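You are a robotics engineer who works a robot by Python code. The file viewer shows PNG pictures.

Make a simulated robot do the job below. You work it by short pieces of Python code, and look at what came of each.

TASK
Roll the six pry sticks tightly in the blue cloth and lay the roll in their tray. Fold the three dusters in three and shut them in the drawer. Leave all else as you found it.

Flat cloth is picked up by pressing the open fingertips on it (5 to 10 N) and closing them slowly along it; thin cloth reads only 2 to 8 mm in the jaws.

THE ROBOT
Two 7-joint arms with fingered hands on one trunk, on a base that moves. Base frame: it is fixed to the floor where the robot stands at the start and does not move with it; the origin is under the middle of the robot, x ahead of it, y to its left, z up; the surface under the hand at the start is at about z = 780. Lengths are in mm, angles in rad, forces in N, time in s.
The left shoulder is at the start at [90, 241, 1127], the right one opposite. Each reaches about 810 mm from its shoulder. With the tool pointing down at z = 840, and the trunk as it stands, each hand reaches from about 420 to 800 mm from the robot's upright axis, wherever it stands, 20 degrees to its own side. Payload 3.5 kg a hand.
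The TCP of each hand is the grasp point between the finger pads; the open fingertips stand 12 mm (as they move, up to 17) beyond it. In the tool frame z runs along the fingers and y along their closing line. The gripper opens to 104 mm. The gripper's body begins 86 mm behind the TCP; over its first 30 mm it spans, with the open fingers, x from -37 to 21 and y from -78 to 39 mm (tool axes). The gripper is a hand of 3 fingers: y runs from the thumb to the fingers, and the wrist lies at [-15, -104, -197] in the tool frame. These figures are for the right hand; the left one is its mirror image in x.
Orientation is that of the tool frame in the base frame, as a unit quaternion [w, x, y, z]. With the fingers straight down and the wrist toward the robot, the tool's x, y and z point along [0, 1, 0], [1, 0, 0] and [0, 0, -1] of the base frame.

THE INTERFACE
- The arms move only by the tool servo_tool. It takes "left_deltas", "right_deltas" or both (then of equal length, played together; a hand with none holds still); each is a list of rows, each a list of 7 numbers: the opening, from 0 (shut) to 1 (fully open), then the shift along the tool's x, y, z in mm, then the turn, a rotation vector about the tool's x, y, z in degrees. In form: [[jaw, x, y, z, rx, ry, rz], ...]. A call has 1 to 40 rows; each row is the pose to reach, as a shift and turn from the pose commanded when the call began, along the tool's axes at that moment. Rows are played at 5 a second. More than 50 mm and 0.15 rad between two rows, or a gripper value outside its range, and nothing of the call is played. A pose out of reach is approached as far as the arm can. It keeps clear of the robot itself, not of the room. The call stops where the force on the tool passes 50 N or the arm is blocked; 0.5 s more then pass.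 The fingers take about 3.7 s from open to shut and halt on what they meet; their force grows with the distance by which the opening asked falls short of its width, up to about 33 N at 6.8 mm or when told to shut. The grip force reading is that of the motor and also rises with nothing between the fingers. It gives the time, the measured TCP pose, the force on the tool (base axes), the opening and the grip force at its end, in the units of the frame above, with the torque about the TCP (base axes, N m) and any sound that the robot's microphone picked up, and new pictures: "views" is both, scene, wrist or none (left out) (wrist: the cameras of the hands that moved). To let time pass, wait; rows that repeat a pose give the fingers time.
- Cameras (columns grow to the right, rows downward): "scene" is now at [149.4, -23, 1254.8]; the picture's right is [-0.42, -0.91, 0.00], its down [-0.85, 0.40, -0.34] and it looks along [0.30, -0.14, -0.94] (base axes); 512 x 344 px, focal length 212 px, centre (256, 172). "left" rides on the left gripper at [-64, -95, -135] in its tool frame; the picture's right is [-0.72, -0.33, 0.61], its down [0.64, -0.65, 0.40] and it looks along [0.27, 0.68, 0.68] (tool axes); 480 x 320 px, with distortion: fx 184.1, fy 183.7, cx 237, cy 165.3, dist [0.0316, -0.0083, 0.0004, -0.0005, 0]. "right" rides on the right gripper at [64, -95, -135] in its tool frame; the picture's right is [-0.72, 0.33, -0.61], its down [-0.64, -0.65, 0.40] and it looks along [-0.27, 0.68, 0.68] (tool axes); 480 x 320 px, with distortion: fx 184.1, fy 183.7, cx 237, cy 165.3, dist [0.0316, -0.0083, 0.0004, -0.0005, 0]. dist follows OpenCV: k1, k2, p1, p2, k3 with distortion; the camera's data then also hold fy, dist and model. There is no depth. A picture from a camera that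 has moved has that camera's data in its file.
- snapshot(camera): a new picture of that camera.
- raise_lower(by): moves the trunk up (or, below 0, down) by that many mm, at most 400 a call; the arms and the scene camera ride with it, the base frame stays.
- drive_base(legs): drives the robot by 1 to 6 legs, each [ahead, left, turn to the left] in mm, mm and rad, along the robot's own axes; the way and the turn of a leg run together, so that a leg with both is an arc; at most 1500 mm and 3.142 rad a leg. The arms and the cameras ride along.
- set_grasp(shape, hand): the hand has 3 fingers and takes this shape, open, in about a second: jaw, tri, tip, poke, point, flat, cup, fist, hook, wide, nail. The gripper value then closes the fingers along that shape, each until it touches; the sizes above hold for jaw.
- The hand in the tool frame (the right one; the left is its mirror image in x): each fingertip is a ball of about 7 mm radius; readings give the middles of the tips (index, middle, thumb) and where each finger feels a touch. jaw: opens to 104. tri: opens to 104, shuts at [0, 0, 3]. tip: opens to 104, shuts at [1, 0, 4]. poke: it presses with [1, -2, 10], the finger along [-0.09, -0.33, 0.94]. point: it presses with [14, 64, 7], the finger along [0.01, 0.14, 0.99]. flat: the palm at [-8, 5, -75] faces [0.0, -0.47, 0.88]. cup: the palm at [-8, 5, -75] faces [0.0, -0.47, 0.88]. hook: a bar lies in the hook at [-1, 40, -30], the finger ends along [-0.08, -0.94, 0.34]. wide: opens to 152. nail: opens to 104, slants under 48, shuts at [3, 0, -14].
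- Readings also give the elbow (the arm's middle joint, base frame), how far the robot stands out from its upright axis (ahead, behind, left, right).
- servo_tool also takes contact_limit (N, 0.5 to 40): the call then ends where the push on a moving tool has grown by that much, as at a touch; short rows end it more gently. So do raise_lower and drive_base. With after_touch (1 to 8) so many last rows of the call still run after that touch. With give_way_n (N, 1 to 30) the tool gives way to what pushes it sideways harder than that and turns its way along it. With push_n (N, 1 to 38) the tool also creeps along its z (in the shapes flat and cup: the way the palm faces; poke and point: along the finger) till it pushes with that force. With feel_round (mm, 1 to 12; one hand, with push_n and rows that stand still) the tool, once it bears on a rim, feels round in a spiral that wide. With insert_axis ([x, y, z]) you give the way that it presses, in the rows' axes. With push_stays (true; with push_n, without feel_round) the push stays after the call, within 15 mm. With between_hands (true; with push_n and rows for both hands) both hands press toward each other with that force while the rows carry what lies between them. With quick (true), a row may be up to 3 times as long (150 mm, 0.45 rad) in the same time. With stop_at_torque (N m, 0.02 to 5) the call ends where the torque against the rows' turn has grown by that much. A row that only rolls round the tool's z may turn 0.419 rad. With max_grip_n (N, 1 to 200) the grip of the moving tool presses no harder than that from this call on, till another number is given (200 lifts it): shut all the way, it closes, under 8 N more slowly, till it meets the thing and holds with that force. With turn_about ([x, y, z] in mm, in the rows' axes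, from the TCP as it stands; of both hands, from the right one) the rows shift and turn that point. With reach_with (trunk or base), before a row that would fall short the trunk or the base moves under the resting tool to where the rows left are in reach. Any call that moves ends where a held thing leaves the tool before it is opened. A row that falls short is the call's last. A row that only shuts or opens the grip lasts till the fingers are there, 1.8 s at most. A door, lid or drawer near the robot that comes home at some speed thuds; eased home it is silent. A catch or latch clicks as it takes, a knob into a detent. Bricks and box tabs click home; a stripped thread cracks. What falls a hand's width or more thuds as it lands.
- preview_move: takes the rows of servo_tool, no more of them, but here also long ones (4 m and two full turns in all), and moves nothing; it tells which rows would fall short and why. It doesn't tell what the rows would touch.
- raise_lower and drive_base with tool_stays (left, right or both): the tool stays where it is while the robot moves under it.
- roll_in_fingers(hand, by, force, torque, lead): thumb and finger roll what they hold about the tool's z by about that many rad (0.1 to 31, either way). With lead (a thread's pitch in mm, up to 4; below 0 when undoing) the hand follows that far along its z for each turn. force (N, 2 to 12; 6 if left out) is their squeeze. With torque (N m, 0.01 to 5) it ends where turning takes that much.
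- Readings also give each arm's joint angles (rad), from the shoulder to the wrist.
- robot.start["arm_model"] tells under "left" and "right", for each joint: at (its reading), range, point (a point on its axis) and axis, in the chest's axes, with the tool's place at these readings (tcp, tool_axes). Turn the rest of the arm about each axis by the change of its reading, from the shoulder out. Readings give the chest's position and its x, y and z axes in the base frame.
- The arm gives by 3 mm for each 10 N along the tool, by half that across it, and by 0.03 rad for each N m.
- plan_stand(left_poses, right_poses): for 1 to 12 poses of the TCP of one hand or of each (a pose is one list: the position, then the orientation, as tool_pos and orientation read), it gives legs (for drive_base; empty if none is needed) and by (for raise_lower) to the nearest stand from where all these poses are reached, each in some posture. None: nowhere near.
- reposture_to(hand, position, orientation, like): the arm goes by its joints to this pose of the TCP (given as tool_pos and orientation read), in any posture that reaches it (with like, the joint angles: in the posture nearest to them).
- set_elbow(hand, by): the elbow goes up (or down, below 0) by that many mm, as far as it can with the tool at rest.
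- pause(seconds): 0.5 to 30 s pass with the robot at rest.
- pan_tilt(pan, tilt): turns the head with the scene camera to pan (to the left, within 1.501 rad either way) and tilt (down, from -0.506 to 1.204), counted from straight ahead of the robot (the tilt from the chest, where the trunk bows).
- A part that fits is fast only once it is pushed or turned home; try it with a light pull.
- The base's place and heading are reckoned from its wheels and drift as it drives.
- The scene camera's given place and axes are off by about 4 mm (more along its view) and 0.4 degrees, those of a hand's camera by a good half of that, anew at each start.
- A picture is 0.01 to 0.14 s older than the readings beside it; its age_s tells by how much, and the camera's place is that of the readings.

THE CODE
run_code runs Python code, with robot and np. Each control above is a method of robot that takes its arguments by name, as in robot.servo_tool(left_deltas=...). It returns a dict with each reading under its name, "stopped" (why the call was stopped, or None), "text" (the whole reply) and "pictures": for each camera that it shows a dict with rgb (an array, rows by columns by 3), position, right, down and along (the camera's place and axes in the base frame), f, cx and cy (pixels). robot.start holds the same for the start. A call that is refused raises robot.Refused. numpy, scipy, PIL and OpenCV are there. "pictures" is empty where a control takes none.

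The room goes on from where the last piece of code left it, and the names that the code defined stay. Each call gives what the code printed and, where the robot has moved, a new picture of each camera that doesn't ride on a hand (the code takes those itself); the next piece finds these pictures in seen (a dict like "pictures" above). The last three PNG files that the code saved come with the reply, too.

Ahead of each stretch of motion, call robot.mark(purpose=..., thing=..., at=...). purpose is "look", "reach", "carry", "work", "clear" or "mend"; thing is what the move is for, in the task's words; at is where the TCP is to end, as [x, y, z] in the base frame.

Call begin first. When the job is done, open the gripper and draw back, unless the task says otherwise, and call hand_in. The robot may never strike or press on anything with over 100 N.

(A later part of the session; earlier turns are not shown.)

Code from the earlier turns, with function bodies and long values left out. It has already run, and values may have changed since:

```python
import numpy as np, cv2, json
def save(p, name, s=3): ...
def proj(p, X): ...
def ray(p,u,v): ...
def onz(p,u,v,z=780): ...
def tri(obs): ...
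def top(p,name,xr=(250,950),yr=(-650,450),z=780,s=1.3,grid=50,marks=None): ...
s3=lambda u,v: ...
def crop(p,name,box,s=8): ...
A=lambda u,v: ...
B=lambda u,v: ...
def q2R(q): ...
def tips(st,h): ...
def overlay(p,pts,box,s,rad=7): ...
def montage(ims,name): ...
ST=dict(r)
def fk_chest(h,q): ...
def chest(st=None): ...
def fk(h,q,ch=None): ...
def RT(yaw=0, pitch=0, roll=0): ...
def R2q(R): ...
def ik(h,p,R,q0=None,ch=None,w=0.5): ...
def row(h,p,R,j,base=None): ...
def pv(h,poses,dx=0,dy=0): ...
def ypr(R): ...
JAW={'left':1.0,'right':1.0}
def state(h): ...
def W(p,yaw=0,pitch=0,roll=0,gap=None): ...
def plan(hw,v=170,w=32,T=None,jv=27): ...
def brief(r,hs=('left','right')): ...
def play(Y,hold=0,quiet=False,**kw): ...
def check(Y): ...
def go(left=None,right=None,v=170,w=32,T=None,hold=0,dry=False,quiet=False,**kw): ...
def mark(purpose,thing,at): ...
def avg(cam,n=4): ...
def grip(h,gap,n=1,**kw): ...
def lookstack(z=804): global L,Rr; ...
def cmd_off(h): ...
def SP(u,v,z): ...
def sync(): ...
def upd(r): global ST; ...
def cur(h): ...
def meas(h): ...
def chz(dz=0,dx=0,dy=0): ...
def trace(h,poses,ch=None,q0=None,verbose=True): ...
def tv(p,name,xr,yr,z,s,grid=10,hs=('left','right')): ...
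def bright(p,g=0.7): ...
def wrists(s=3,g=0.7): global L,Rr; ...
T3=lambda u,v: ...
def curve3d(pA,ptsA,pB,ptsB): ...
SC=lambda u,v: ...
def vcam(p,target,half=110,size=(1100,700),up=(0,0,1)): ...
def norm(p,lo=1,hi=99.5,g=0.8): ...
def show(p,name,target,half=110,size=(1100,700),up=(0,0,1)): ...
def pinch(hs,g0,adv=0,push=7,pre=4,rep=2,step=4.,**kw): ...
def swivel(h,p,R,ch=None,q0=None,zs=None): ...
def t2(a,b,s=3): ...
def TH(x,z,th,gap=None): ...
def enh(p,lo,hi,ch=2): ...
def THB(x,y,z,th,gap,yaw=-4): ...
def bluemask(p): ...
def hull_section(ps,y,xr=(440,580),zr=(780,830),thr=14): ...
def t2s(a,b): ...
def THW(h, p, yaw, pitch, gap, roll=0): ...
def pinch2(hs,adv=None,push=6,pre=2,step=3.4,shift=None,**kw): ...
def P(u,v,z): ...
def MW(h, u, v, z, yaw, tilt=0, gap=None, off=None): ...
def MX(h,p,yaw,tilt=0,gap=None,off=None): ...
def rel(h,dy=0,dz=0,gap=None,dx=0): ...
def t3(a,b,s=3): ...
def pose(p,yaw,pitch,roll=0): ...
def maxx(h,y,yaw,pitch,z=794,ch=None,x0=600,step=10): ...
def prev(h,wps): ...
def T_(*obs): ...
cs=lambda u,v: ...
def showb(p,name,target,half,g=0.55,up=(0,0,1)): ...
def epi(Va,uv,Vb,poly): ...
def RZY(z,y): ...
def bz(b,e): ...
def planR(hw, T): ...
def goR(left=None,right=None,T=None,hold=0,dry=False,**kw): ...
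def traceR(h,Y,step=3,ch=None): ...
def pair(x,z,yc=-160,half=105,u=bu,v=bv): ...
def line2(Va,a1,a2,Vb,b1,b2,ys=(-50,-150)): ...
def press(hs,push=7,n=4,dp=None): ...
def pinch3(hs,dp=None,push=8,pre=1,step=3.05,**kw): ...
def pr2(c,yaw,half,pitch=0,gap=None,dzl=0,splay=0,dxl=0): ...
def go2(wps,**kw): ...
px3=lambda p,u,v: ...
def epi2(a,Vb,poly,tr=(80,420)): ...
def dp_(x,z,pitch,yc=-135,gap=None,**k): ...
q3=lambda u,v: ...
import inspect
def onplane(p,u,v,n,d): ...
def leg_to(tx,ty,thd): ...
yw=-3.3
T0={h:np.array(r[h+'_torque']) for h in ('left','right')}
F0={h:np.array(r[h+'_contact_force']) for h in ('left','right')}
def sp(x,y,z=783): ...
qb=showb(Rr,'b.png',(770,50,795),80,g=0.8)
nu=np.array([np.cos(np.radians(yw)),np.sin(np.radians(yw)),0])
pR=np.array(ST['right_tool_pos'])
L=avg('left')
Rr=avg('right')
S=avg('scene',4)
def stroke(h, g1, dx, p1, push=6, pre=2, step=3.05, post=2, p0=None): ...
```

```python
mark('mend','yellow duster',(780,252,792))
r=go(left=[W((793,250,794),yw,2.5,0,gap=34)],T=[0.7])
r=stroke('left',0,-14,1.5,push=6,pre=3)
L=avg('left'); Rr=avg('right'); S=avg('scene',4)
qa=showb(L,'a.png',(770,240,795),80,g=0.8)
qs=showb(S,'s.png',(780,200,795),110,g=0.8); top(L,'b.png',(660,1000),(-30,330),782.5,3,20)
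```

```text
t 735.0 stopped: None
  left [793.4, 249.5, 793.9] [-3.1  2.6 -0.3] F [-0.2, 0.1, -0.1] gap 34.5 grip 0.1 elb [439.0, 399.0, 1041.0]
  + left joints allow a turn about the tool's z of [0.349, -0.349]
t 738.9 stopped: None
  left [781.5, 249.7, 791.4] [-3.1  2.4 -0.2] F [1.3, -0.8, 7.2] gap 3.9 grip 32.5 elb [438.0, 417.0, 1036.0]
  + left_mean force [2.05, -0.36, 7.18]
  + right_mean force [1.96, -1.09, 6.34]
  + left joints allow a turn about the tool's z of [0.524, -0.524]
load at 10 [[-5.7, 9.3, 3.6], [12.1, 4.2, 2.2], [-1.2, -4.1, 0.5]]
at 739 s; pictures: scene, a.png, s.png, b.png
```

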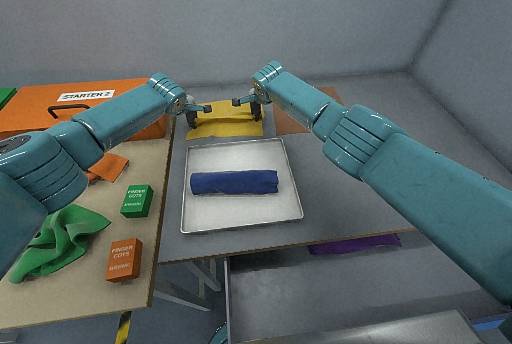

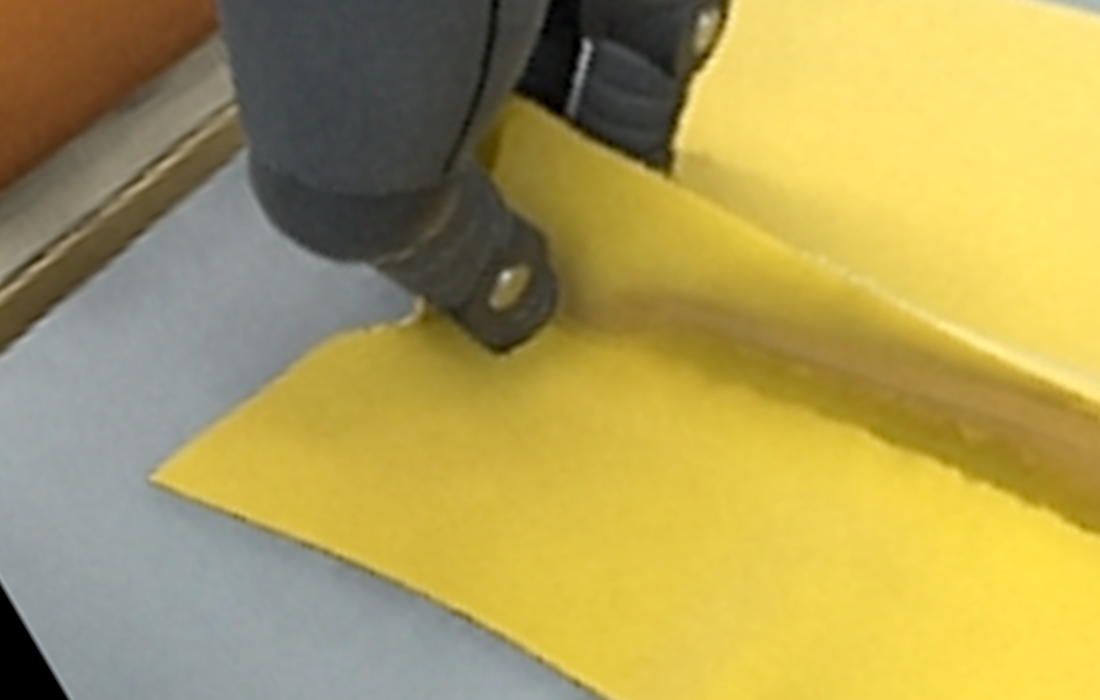

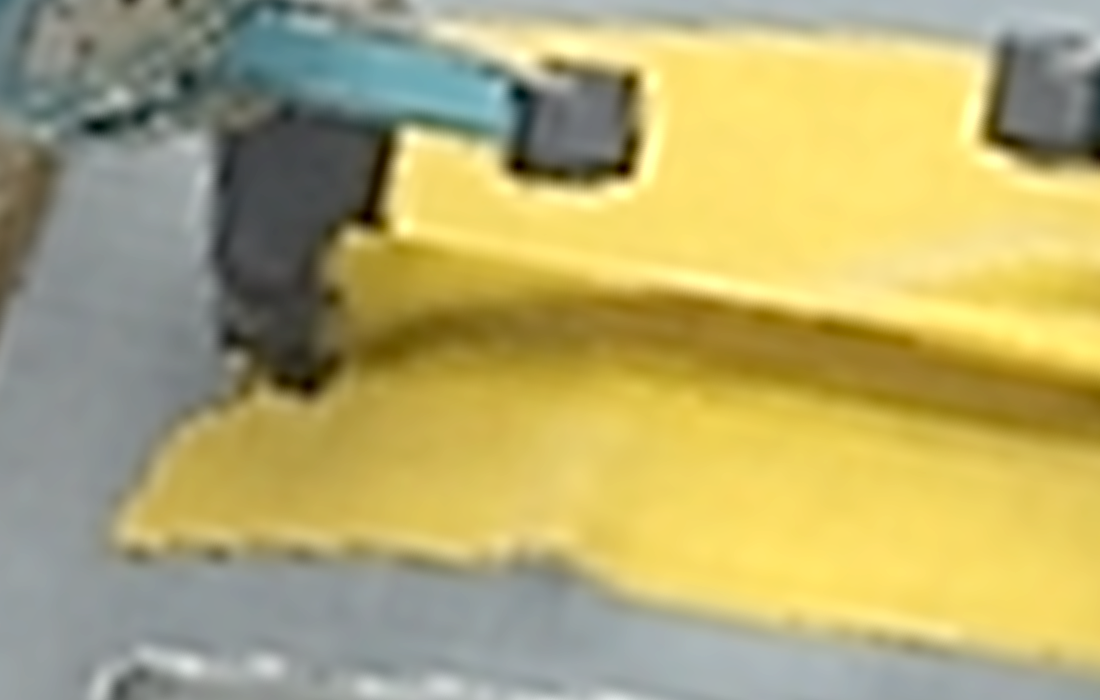

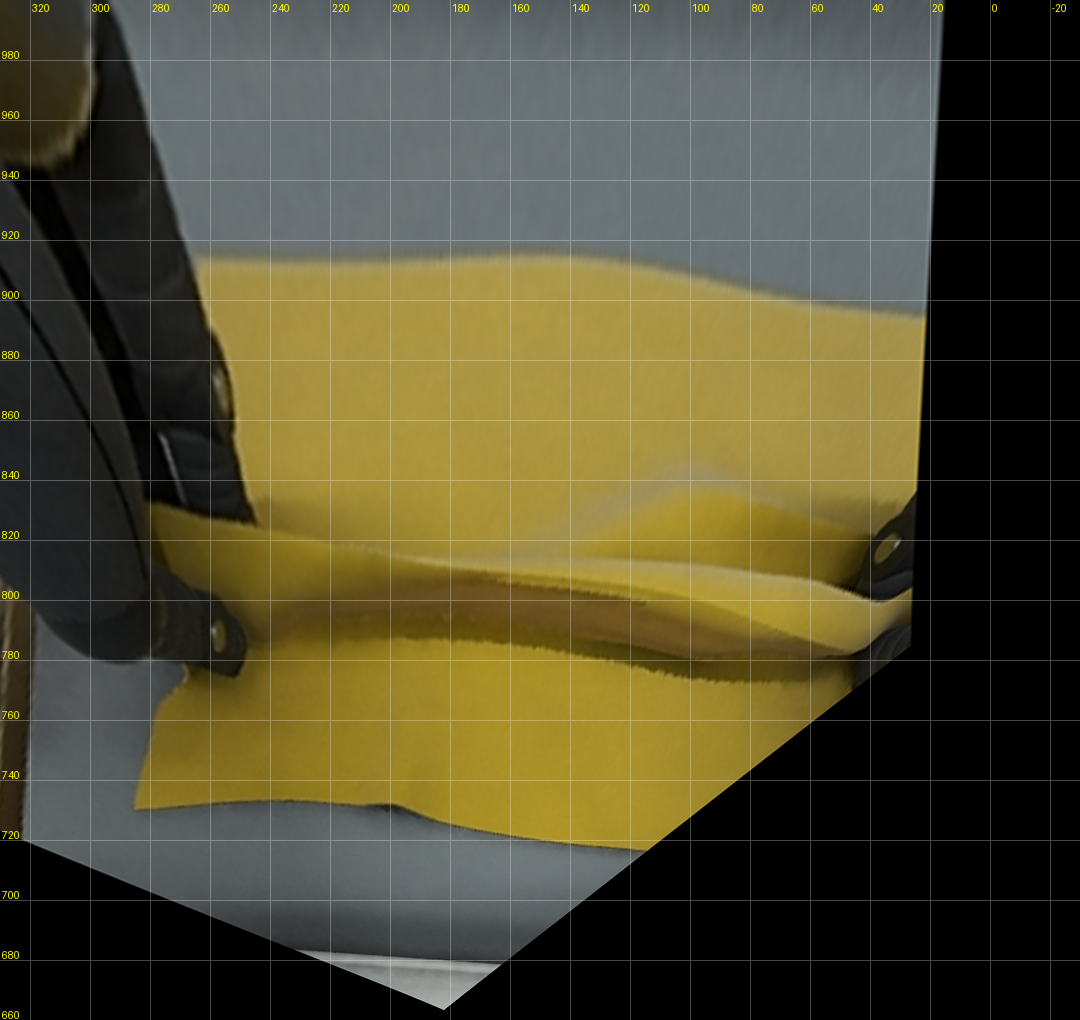

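```python
mark('mend','yellow duster',(762,43,792))
JAW['right']=6/104
r=stroke('right',34,-15,-3.5,push=4,pre=0,post=1,p0=-1.5)
L=avg('left'); Rr=avg('right'); S=avg('scene',4)
qb=showb(Rr,'a.png',(765,50,795),80,g=0.8)
qs=showb(S,'s.png',(780,100,795),110,g=0.8); top(Rr,'b.png',(660,1000),(-30,330),782.5,3,20)
```

```text
t 741.6 stopped: None
  right [760.5, 44.1, 794.7] [-3.3 -3.4  0.1] F [2.0, -0.5, 3.2] gap 34.8 grip 0.0 elb [405.0, -55.0, 1027.0]
  + right joints allow a turn about the tool's z of [0.175, -0.349]
load at 12 [[5.4, 27.1, 4.5], [-10.3, 27.5, 3.8], [0.5, -24.5, 3.0]]
at 742 s; pictures: scene, a.png, s.png, b.png
```

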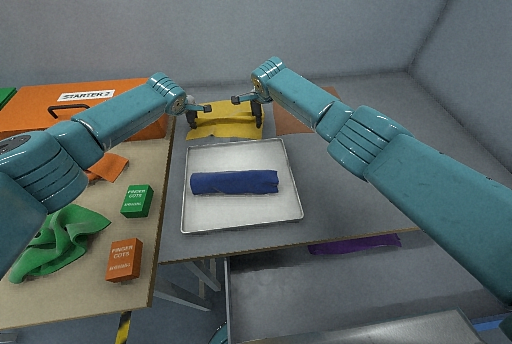

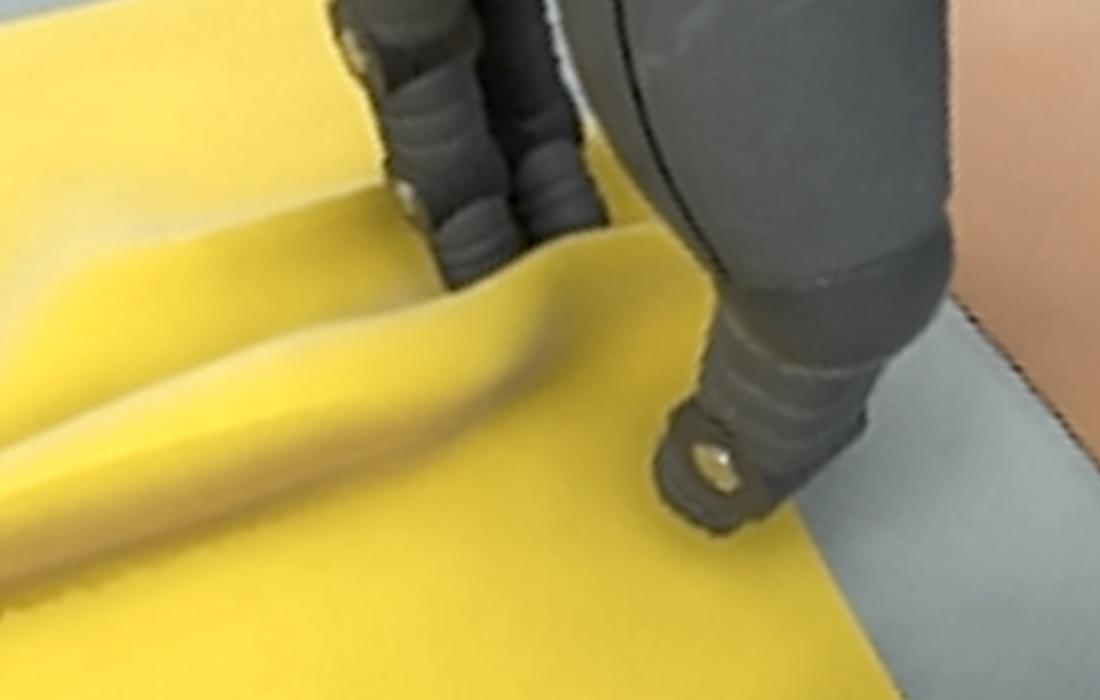

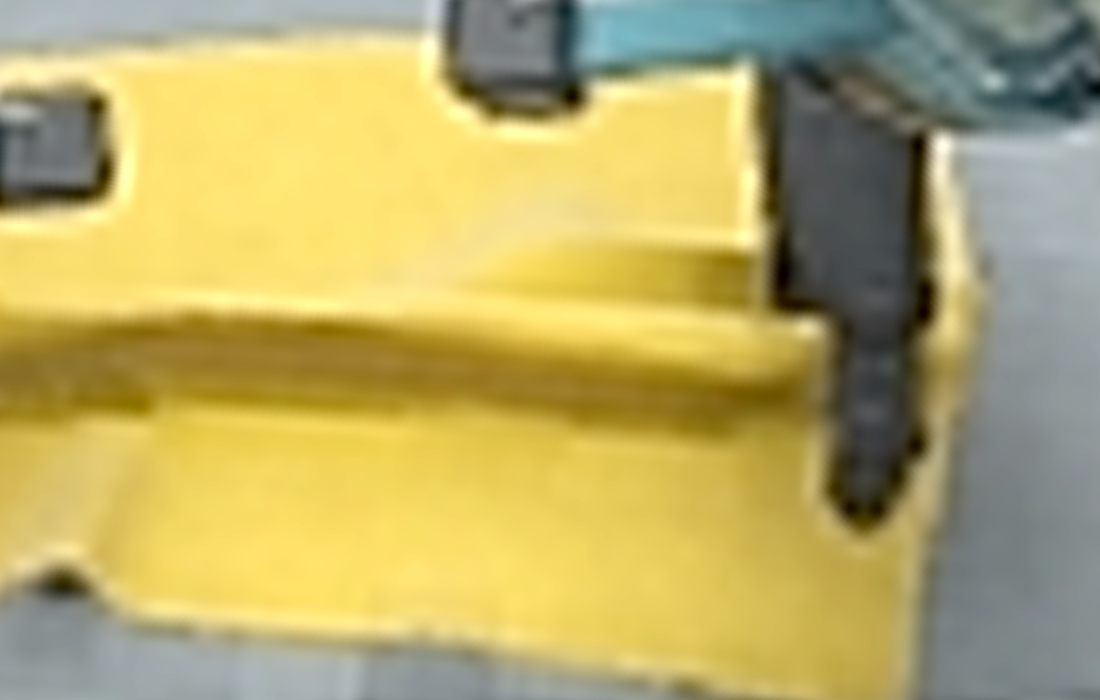

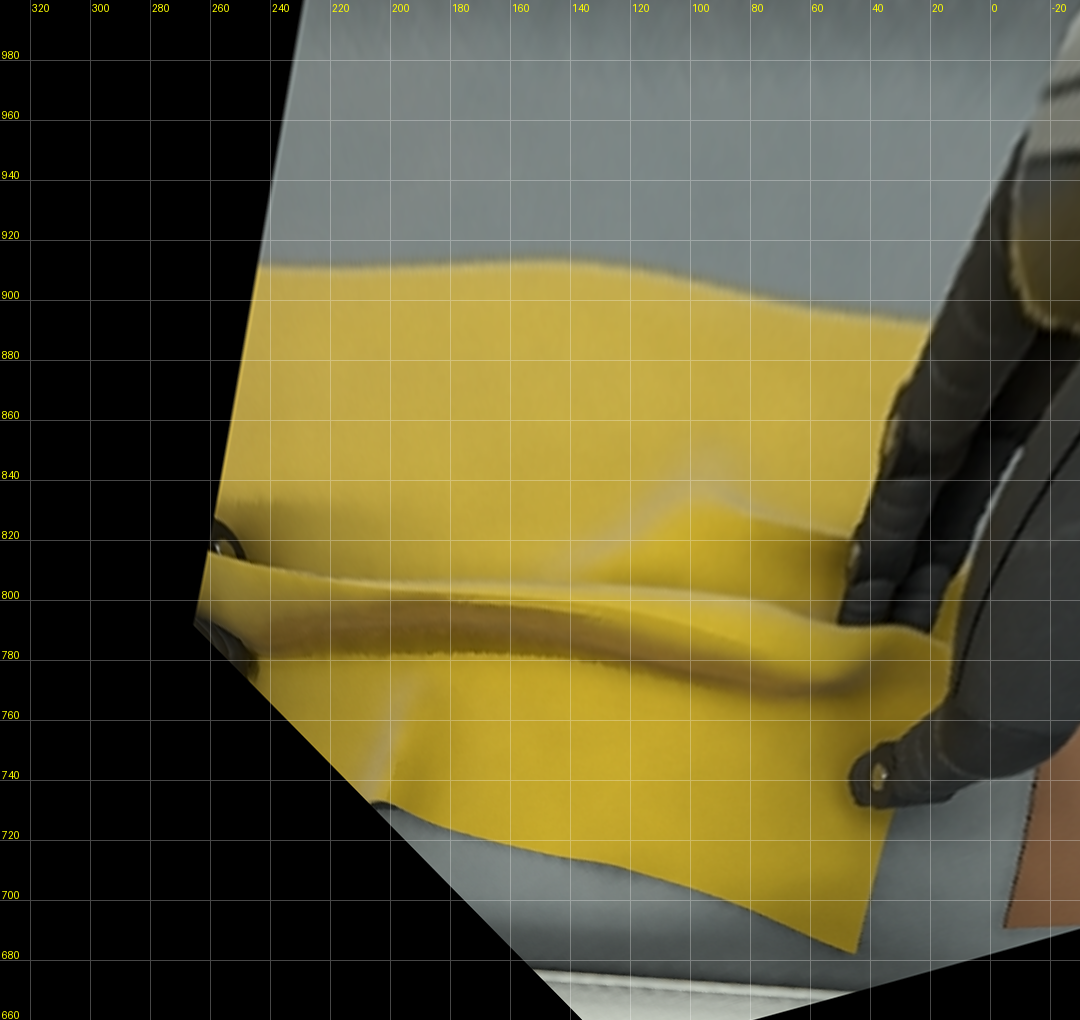

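```python
mark('mend','yellow duster',(770,45,792))
r=go(right=[W((758,46,795),yw,2.6,0,gap=37)],T=[0.5])
r=stroke('right',0,11,2.2,push=6,pre=3)
L=avg('left'); Rr=avg('right'); S=avg('scene',4)
qb=showb(Rr,'a.png',(765,50,795),80,g=0.8)
qs=showb(S,'s.png',(780,150,795),160,g=0.8); top(Rr,'b.png',(660,1000),(-30,330),782.5,3,20)
```

```text
t 743.4 stopped: None
  right [758.8, 45.9, 794.9] [-3.3  1.9 -0.1] F [-0.4, -0.8, -0.2] gap 36.3 grip 0.0 elb [395.0, -82.0, 1002.0]
  + right joints allow a turn about the tool's z of [0.524, -0.698]
t 749.5 stopped: None
  right [771.5, 47.7, 790.9] [-3.1  2.7  0.2] F [1.4, 1.4, 5.8] gap 3.6 grip 33.0 elb [399.0, -64.0, 1012.0]
  + left_mean force [1.35, -0.28, 7.51]
  + right_mean force [1.21, -0.02, 5.87]
  + right joints allow a turn about the tool's z of [0.349, -0.524]
load at -18 [[5.3, 7.4, 2.6], [-12.3, 7.1, 2.0], [-0.5, -2.1, -0.5]]
at 750 s; pictures: scene, a.png, s.png, b.png
```

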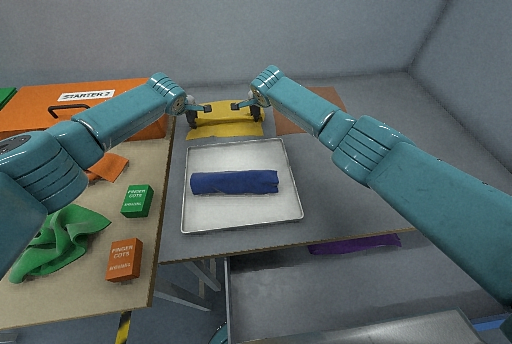

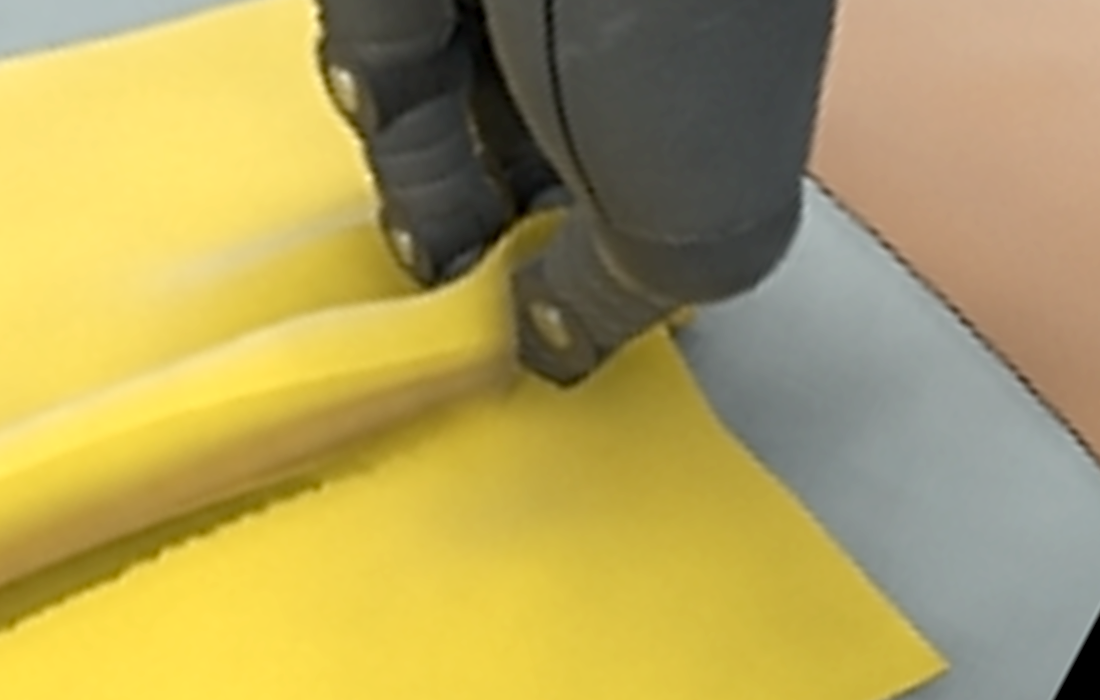

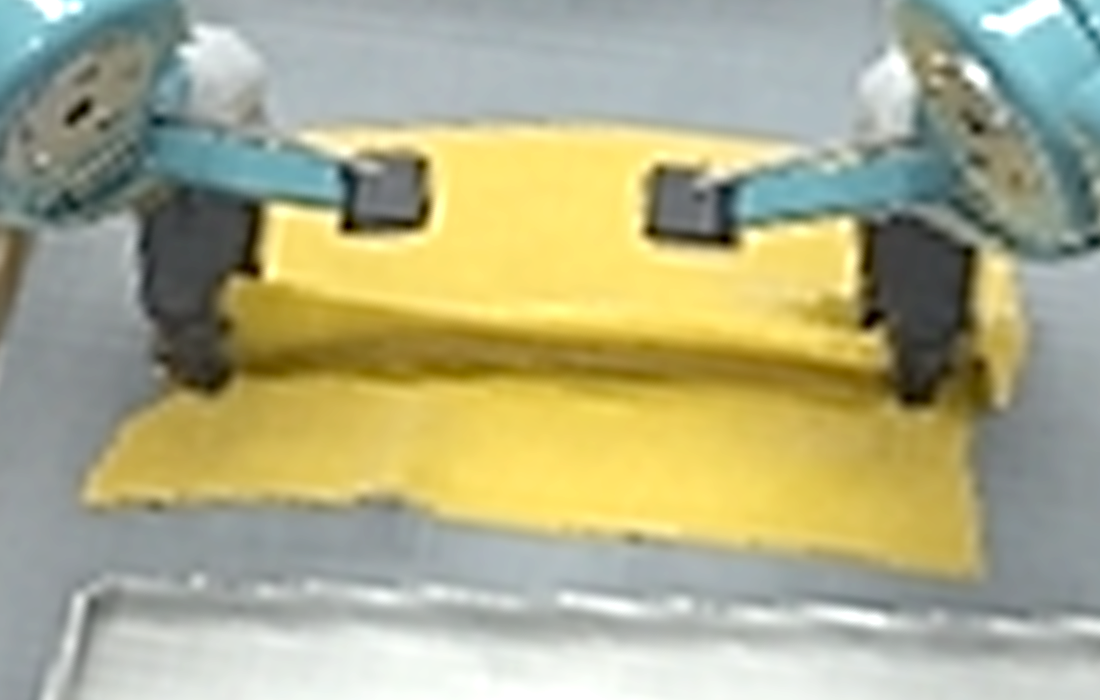

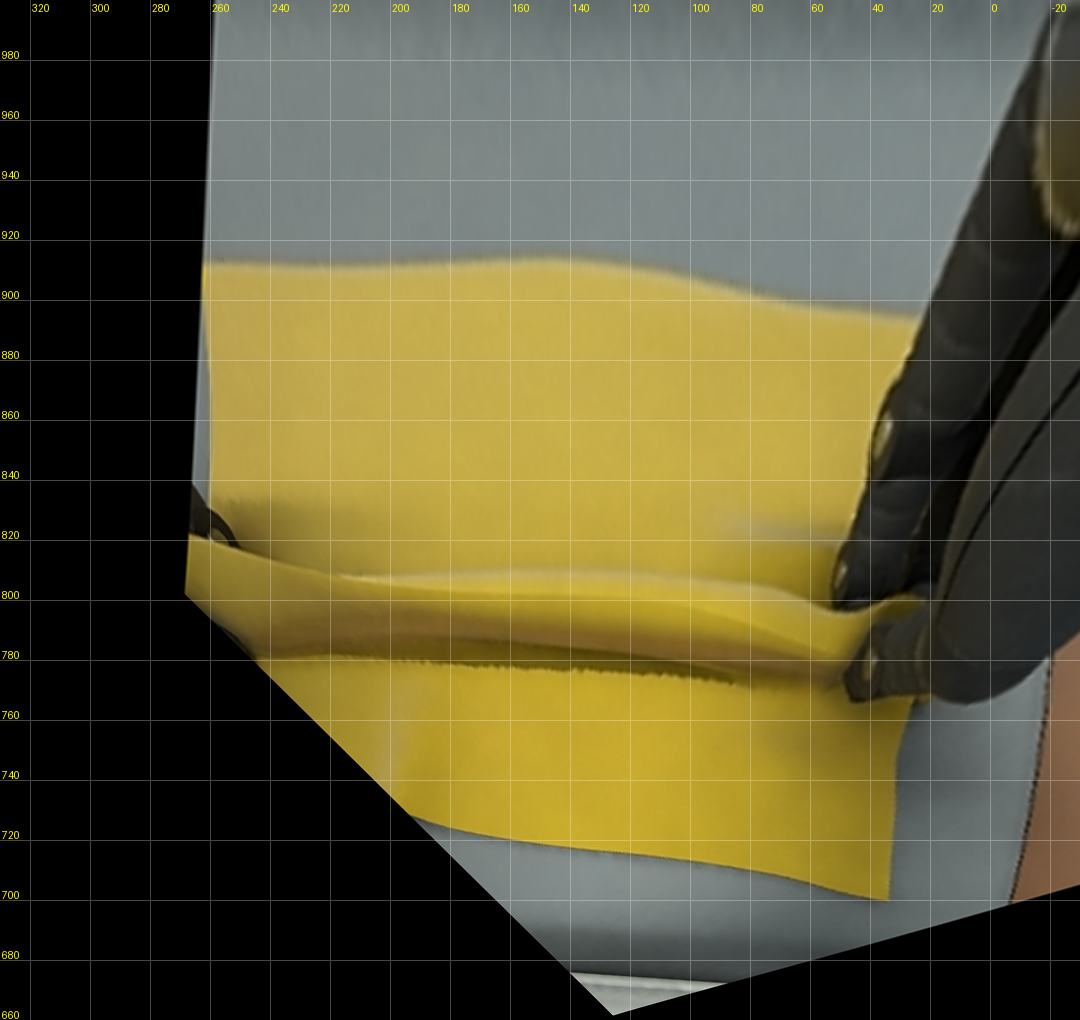

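```python
mark('mend','yellow duster',(758,48,792))
r=go(right=[W((772,48,800),yw,1,0,gap=0)],T=[0.4])
JAW['right']=3.6/104
r=go(right=[W((768,48,800),yw,1.5,0,gap=33)],T=[1.2])
Rr=avg('right'); qb=showb(Rr,'a.png',(765,50,795),80,g=0.8); top(Rr,'b.png',(660,1000),(-30,330),782.5,3,20)
print(tips(ST,'right'))
```

```text
t 750.4 stopped: None
  right [772.7, 48.4, 800.9] [-3.5  0.6  0. ] F [0.2, 0.5, -0.4] gap 3.0 grip 32.7 elb [404.0, -54.0, 1024.0]
  + right joints allow a turn about the tool's z of [0.349, -0.349]
t 752.1 stopped: None
  right [768.4, 48.3, 800.6] [-3.   1.3 -0.1] F [0.8, 0.4, -0.1] gap 32.1 grip 0.0 elb [401.0, -66.0, 1016.0]
  + right joints allow a turn about the tool's z of [0.349, -0.524]
[[791.95246657  52.66432366 796.81529428]
 [792.18592942  36.33090855 797.3765839 ]
 [744.71386429  49.63390485 796.9602647 ]]
at 752 s; pictures: scene, a.png, b.png
```

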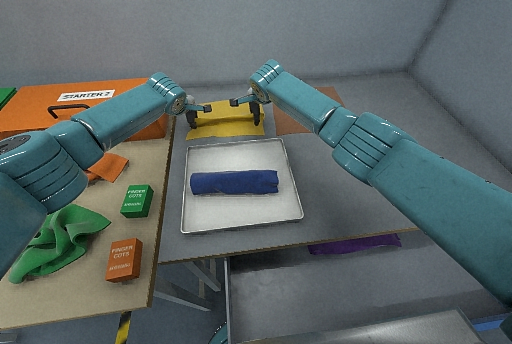

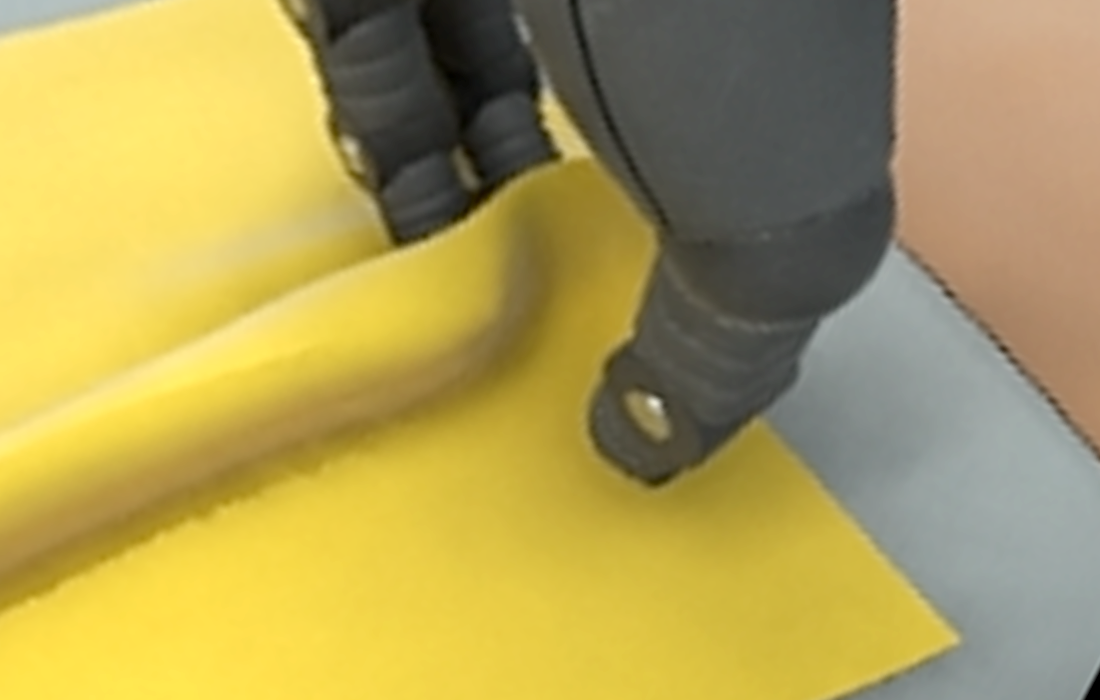

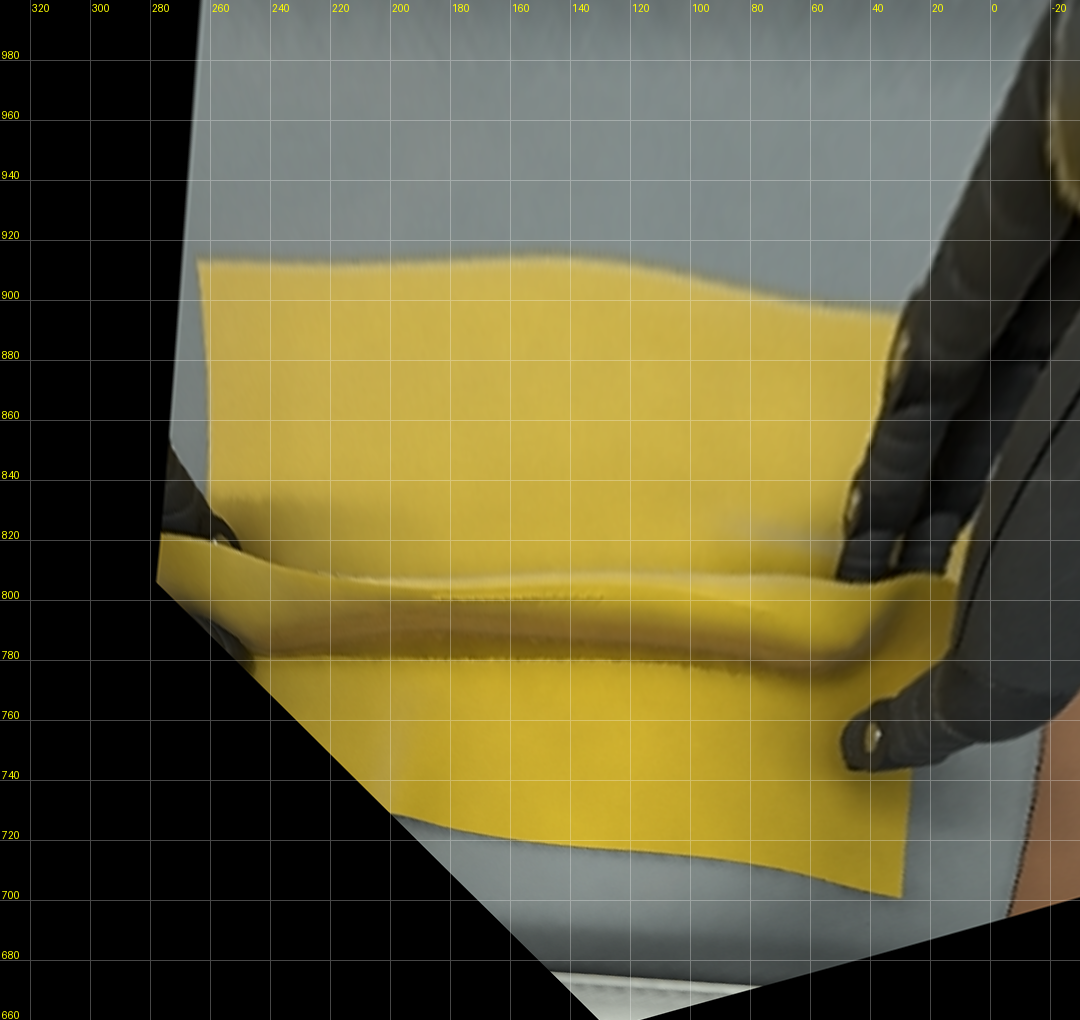

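```python
mark('mend','yellow duster',(757,48,792))
r=go(right=[W((770,48,793.5),yw,2.4,0,gap=33)],T=[0.4])
r=stroke('right',0,-14,2.0,push=7,pre=3)
L=avg('left'); Rr=avg('right'); S=avg('scene',4)
qb=showb(Rr,'a.png',(765,50,795),80,g=0.8)
qs=showb(S,'s.png',(780,150,795),160,g=0.8); top(Rr,'b.png',(660,1000),(-30,330),782.5,3,20)
```

```text
t 752.7 stopped: None
  right [770.3, 47.6, 793.8] [-3.5  2.4 -0.3] F [0.3, 0.1, 0.6] gap 32.4 grip 0.0 elb [400.0, -64.0, 1012.0]
  + right joints allow a turn about the tool's z of [0.349, -0.524]
t 756.4 stopped: None
  right [758.6, 50.2, 791.0] [-3.3  3.   0.3] F [3.3, 0.6, 8.5] gap 4.8 grip 33.1 elb [393.0, -81.0, 997.0]
  + left_mean force [1.33, -0.19, 7.57]
  + right_mean force [2.94, 1.1, 7.56]
  + right joints allow a turn about the tool's z of [0.524, -0.698]
load at -8 [[5.2, 9.4, 2.4], [-12.2, 7.1, 2.5], [0.2, -1.5, -0.3]]
at 756 s; pictures: scene, a.png, s.png, b.png
```

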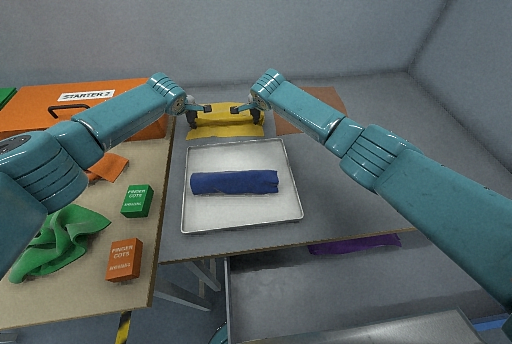

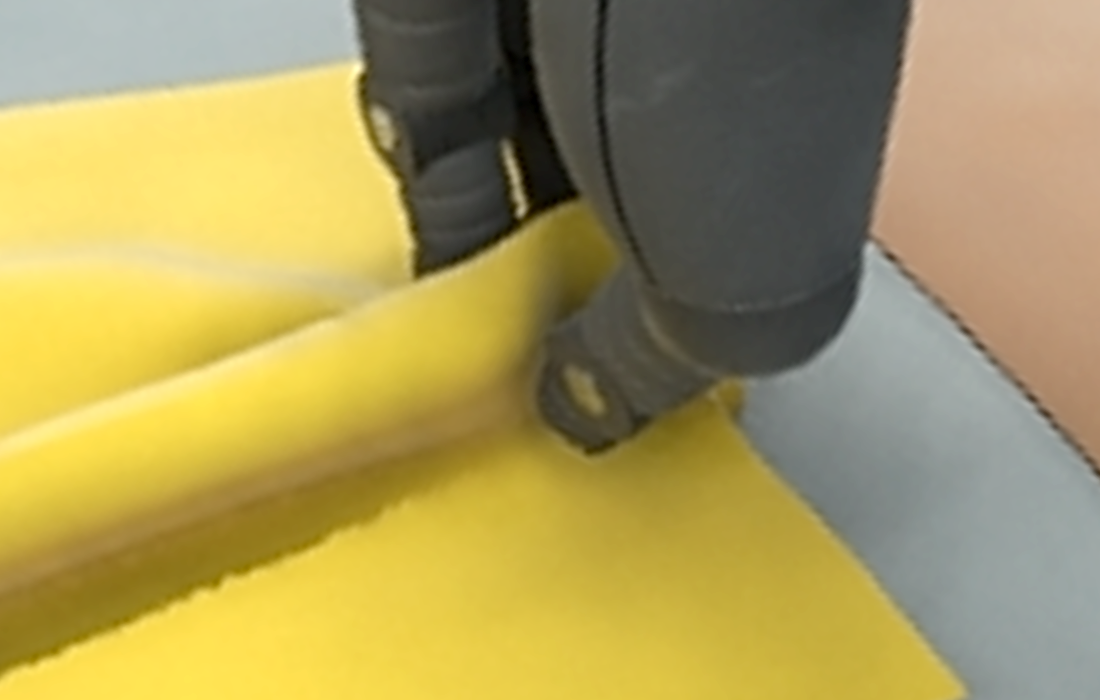

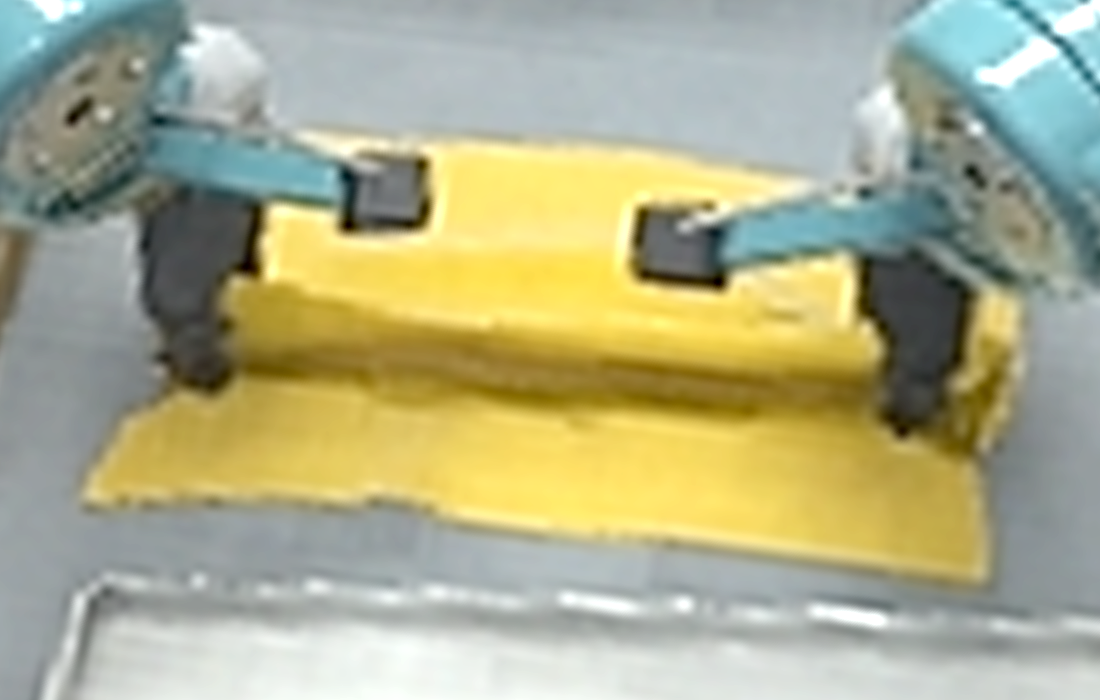

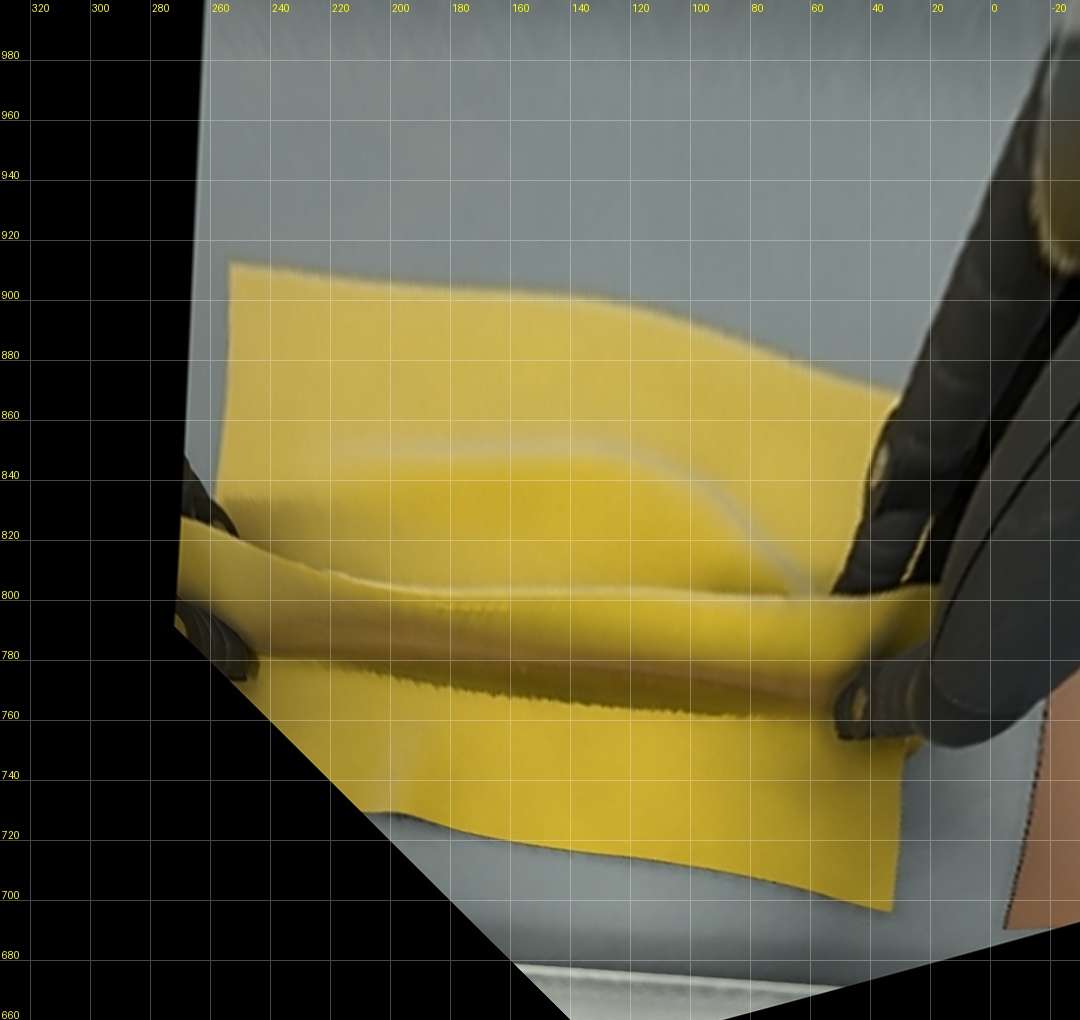

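```python
wps=[pr2((772,150,815),-5.5,102,2),pr2((775,151,870),-4.5,103.5,1),pr2((765,152,935),-4,104,0),pr2((720,155,1005),-4,104,0)]
_=trace('left',[w[0] for w in wps]); _=trace('right',[w[1] for w in wps])
mark('carry','yellow duster',wps[-1][0])
r=go2(wps,v=[45,90,120,120])
L=avg('left'); Rr=avg('right'); S=avg('scene',4)
save(bright(L,0.8),'a.png',3); save(bright(Rr,0.8),'b.png',3); qs=showb(S,'s.png',(720,155,930),190,g=0.8)
```

```text
l [782 252 815  -6   2   0] err 0.0 margin 0.60 j2 elb [ 439.  427. 1048.] q4 0.82 q6 -0.91
   l [783 254 870  -4   1   0] err 0.0 margin 0.62 j2 elb [ 445.  434. 1075.] q4 0.87 q6 -1.03
   l [772 256 935  -4   0   0] err 0.0 margin 0.67 j2 elb [ 447.  447. 1106.] q4 0.97 q6 -1.19
   l [ 727  259 1005   -4    0    0] err 0.0 margin 0.62 j6 elb [ 441.  482. 1136.] q4 1.27 q6 -1.39
   r [762  48 815  -6   2   0] err 0.0 margin 0.46 j2 elb [ 398.  -77. 1012.] q4 0.80 q6 -1.08
   r [767  48 870  -4   1   0] err 0.0 margin 0.46 j2 elb [ 407.  -79. 1038.] q4 0.82 q6 -1.19
   r [758  48 935  -4   0   0] err 0.0 margin 0.49 j2 elb [ 413.  -88. 1065.] q4 0.91 q6 -1.35
   r [ 713   51 1005   -4    0    0] err 0.0 margin 0.39 j6 elb [ 412. -114. 1078.] q4 1.22 q6 -1.62
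t 759.8 stopped: None
  left [729.8, 257.5, 1006.3] [-4.  -0.7  0.4] F [0.0, -2.9, -0.8] gap 1.5 grip 33.3 elb [444.0, 476.0, 1135.0]
  right [716.5, 51.3, 1005.4] [-4.  -0.5 -0. ] F [0.7, 2.6, 0.0] gap 4.5 grip 32.5 elb [414.0, -110.0, 1080.0]
  + left joints allow a turn about the tool's z of [1.222, -1.047]
  + right joints allow a turn about the tool's z of [0.873, -1.222]
at 760 s; pictures: scene, a.png, b.png, s.png
```

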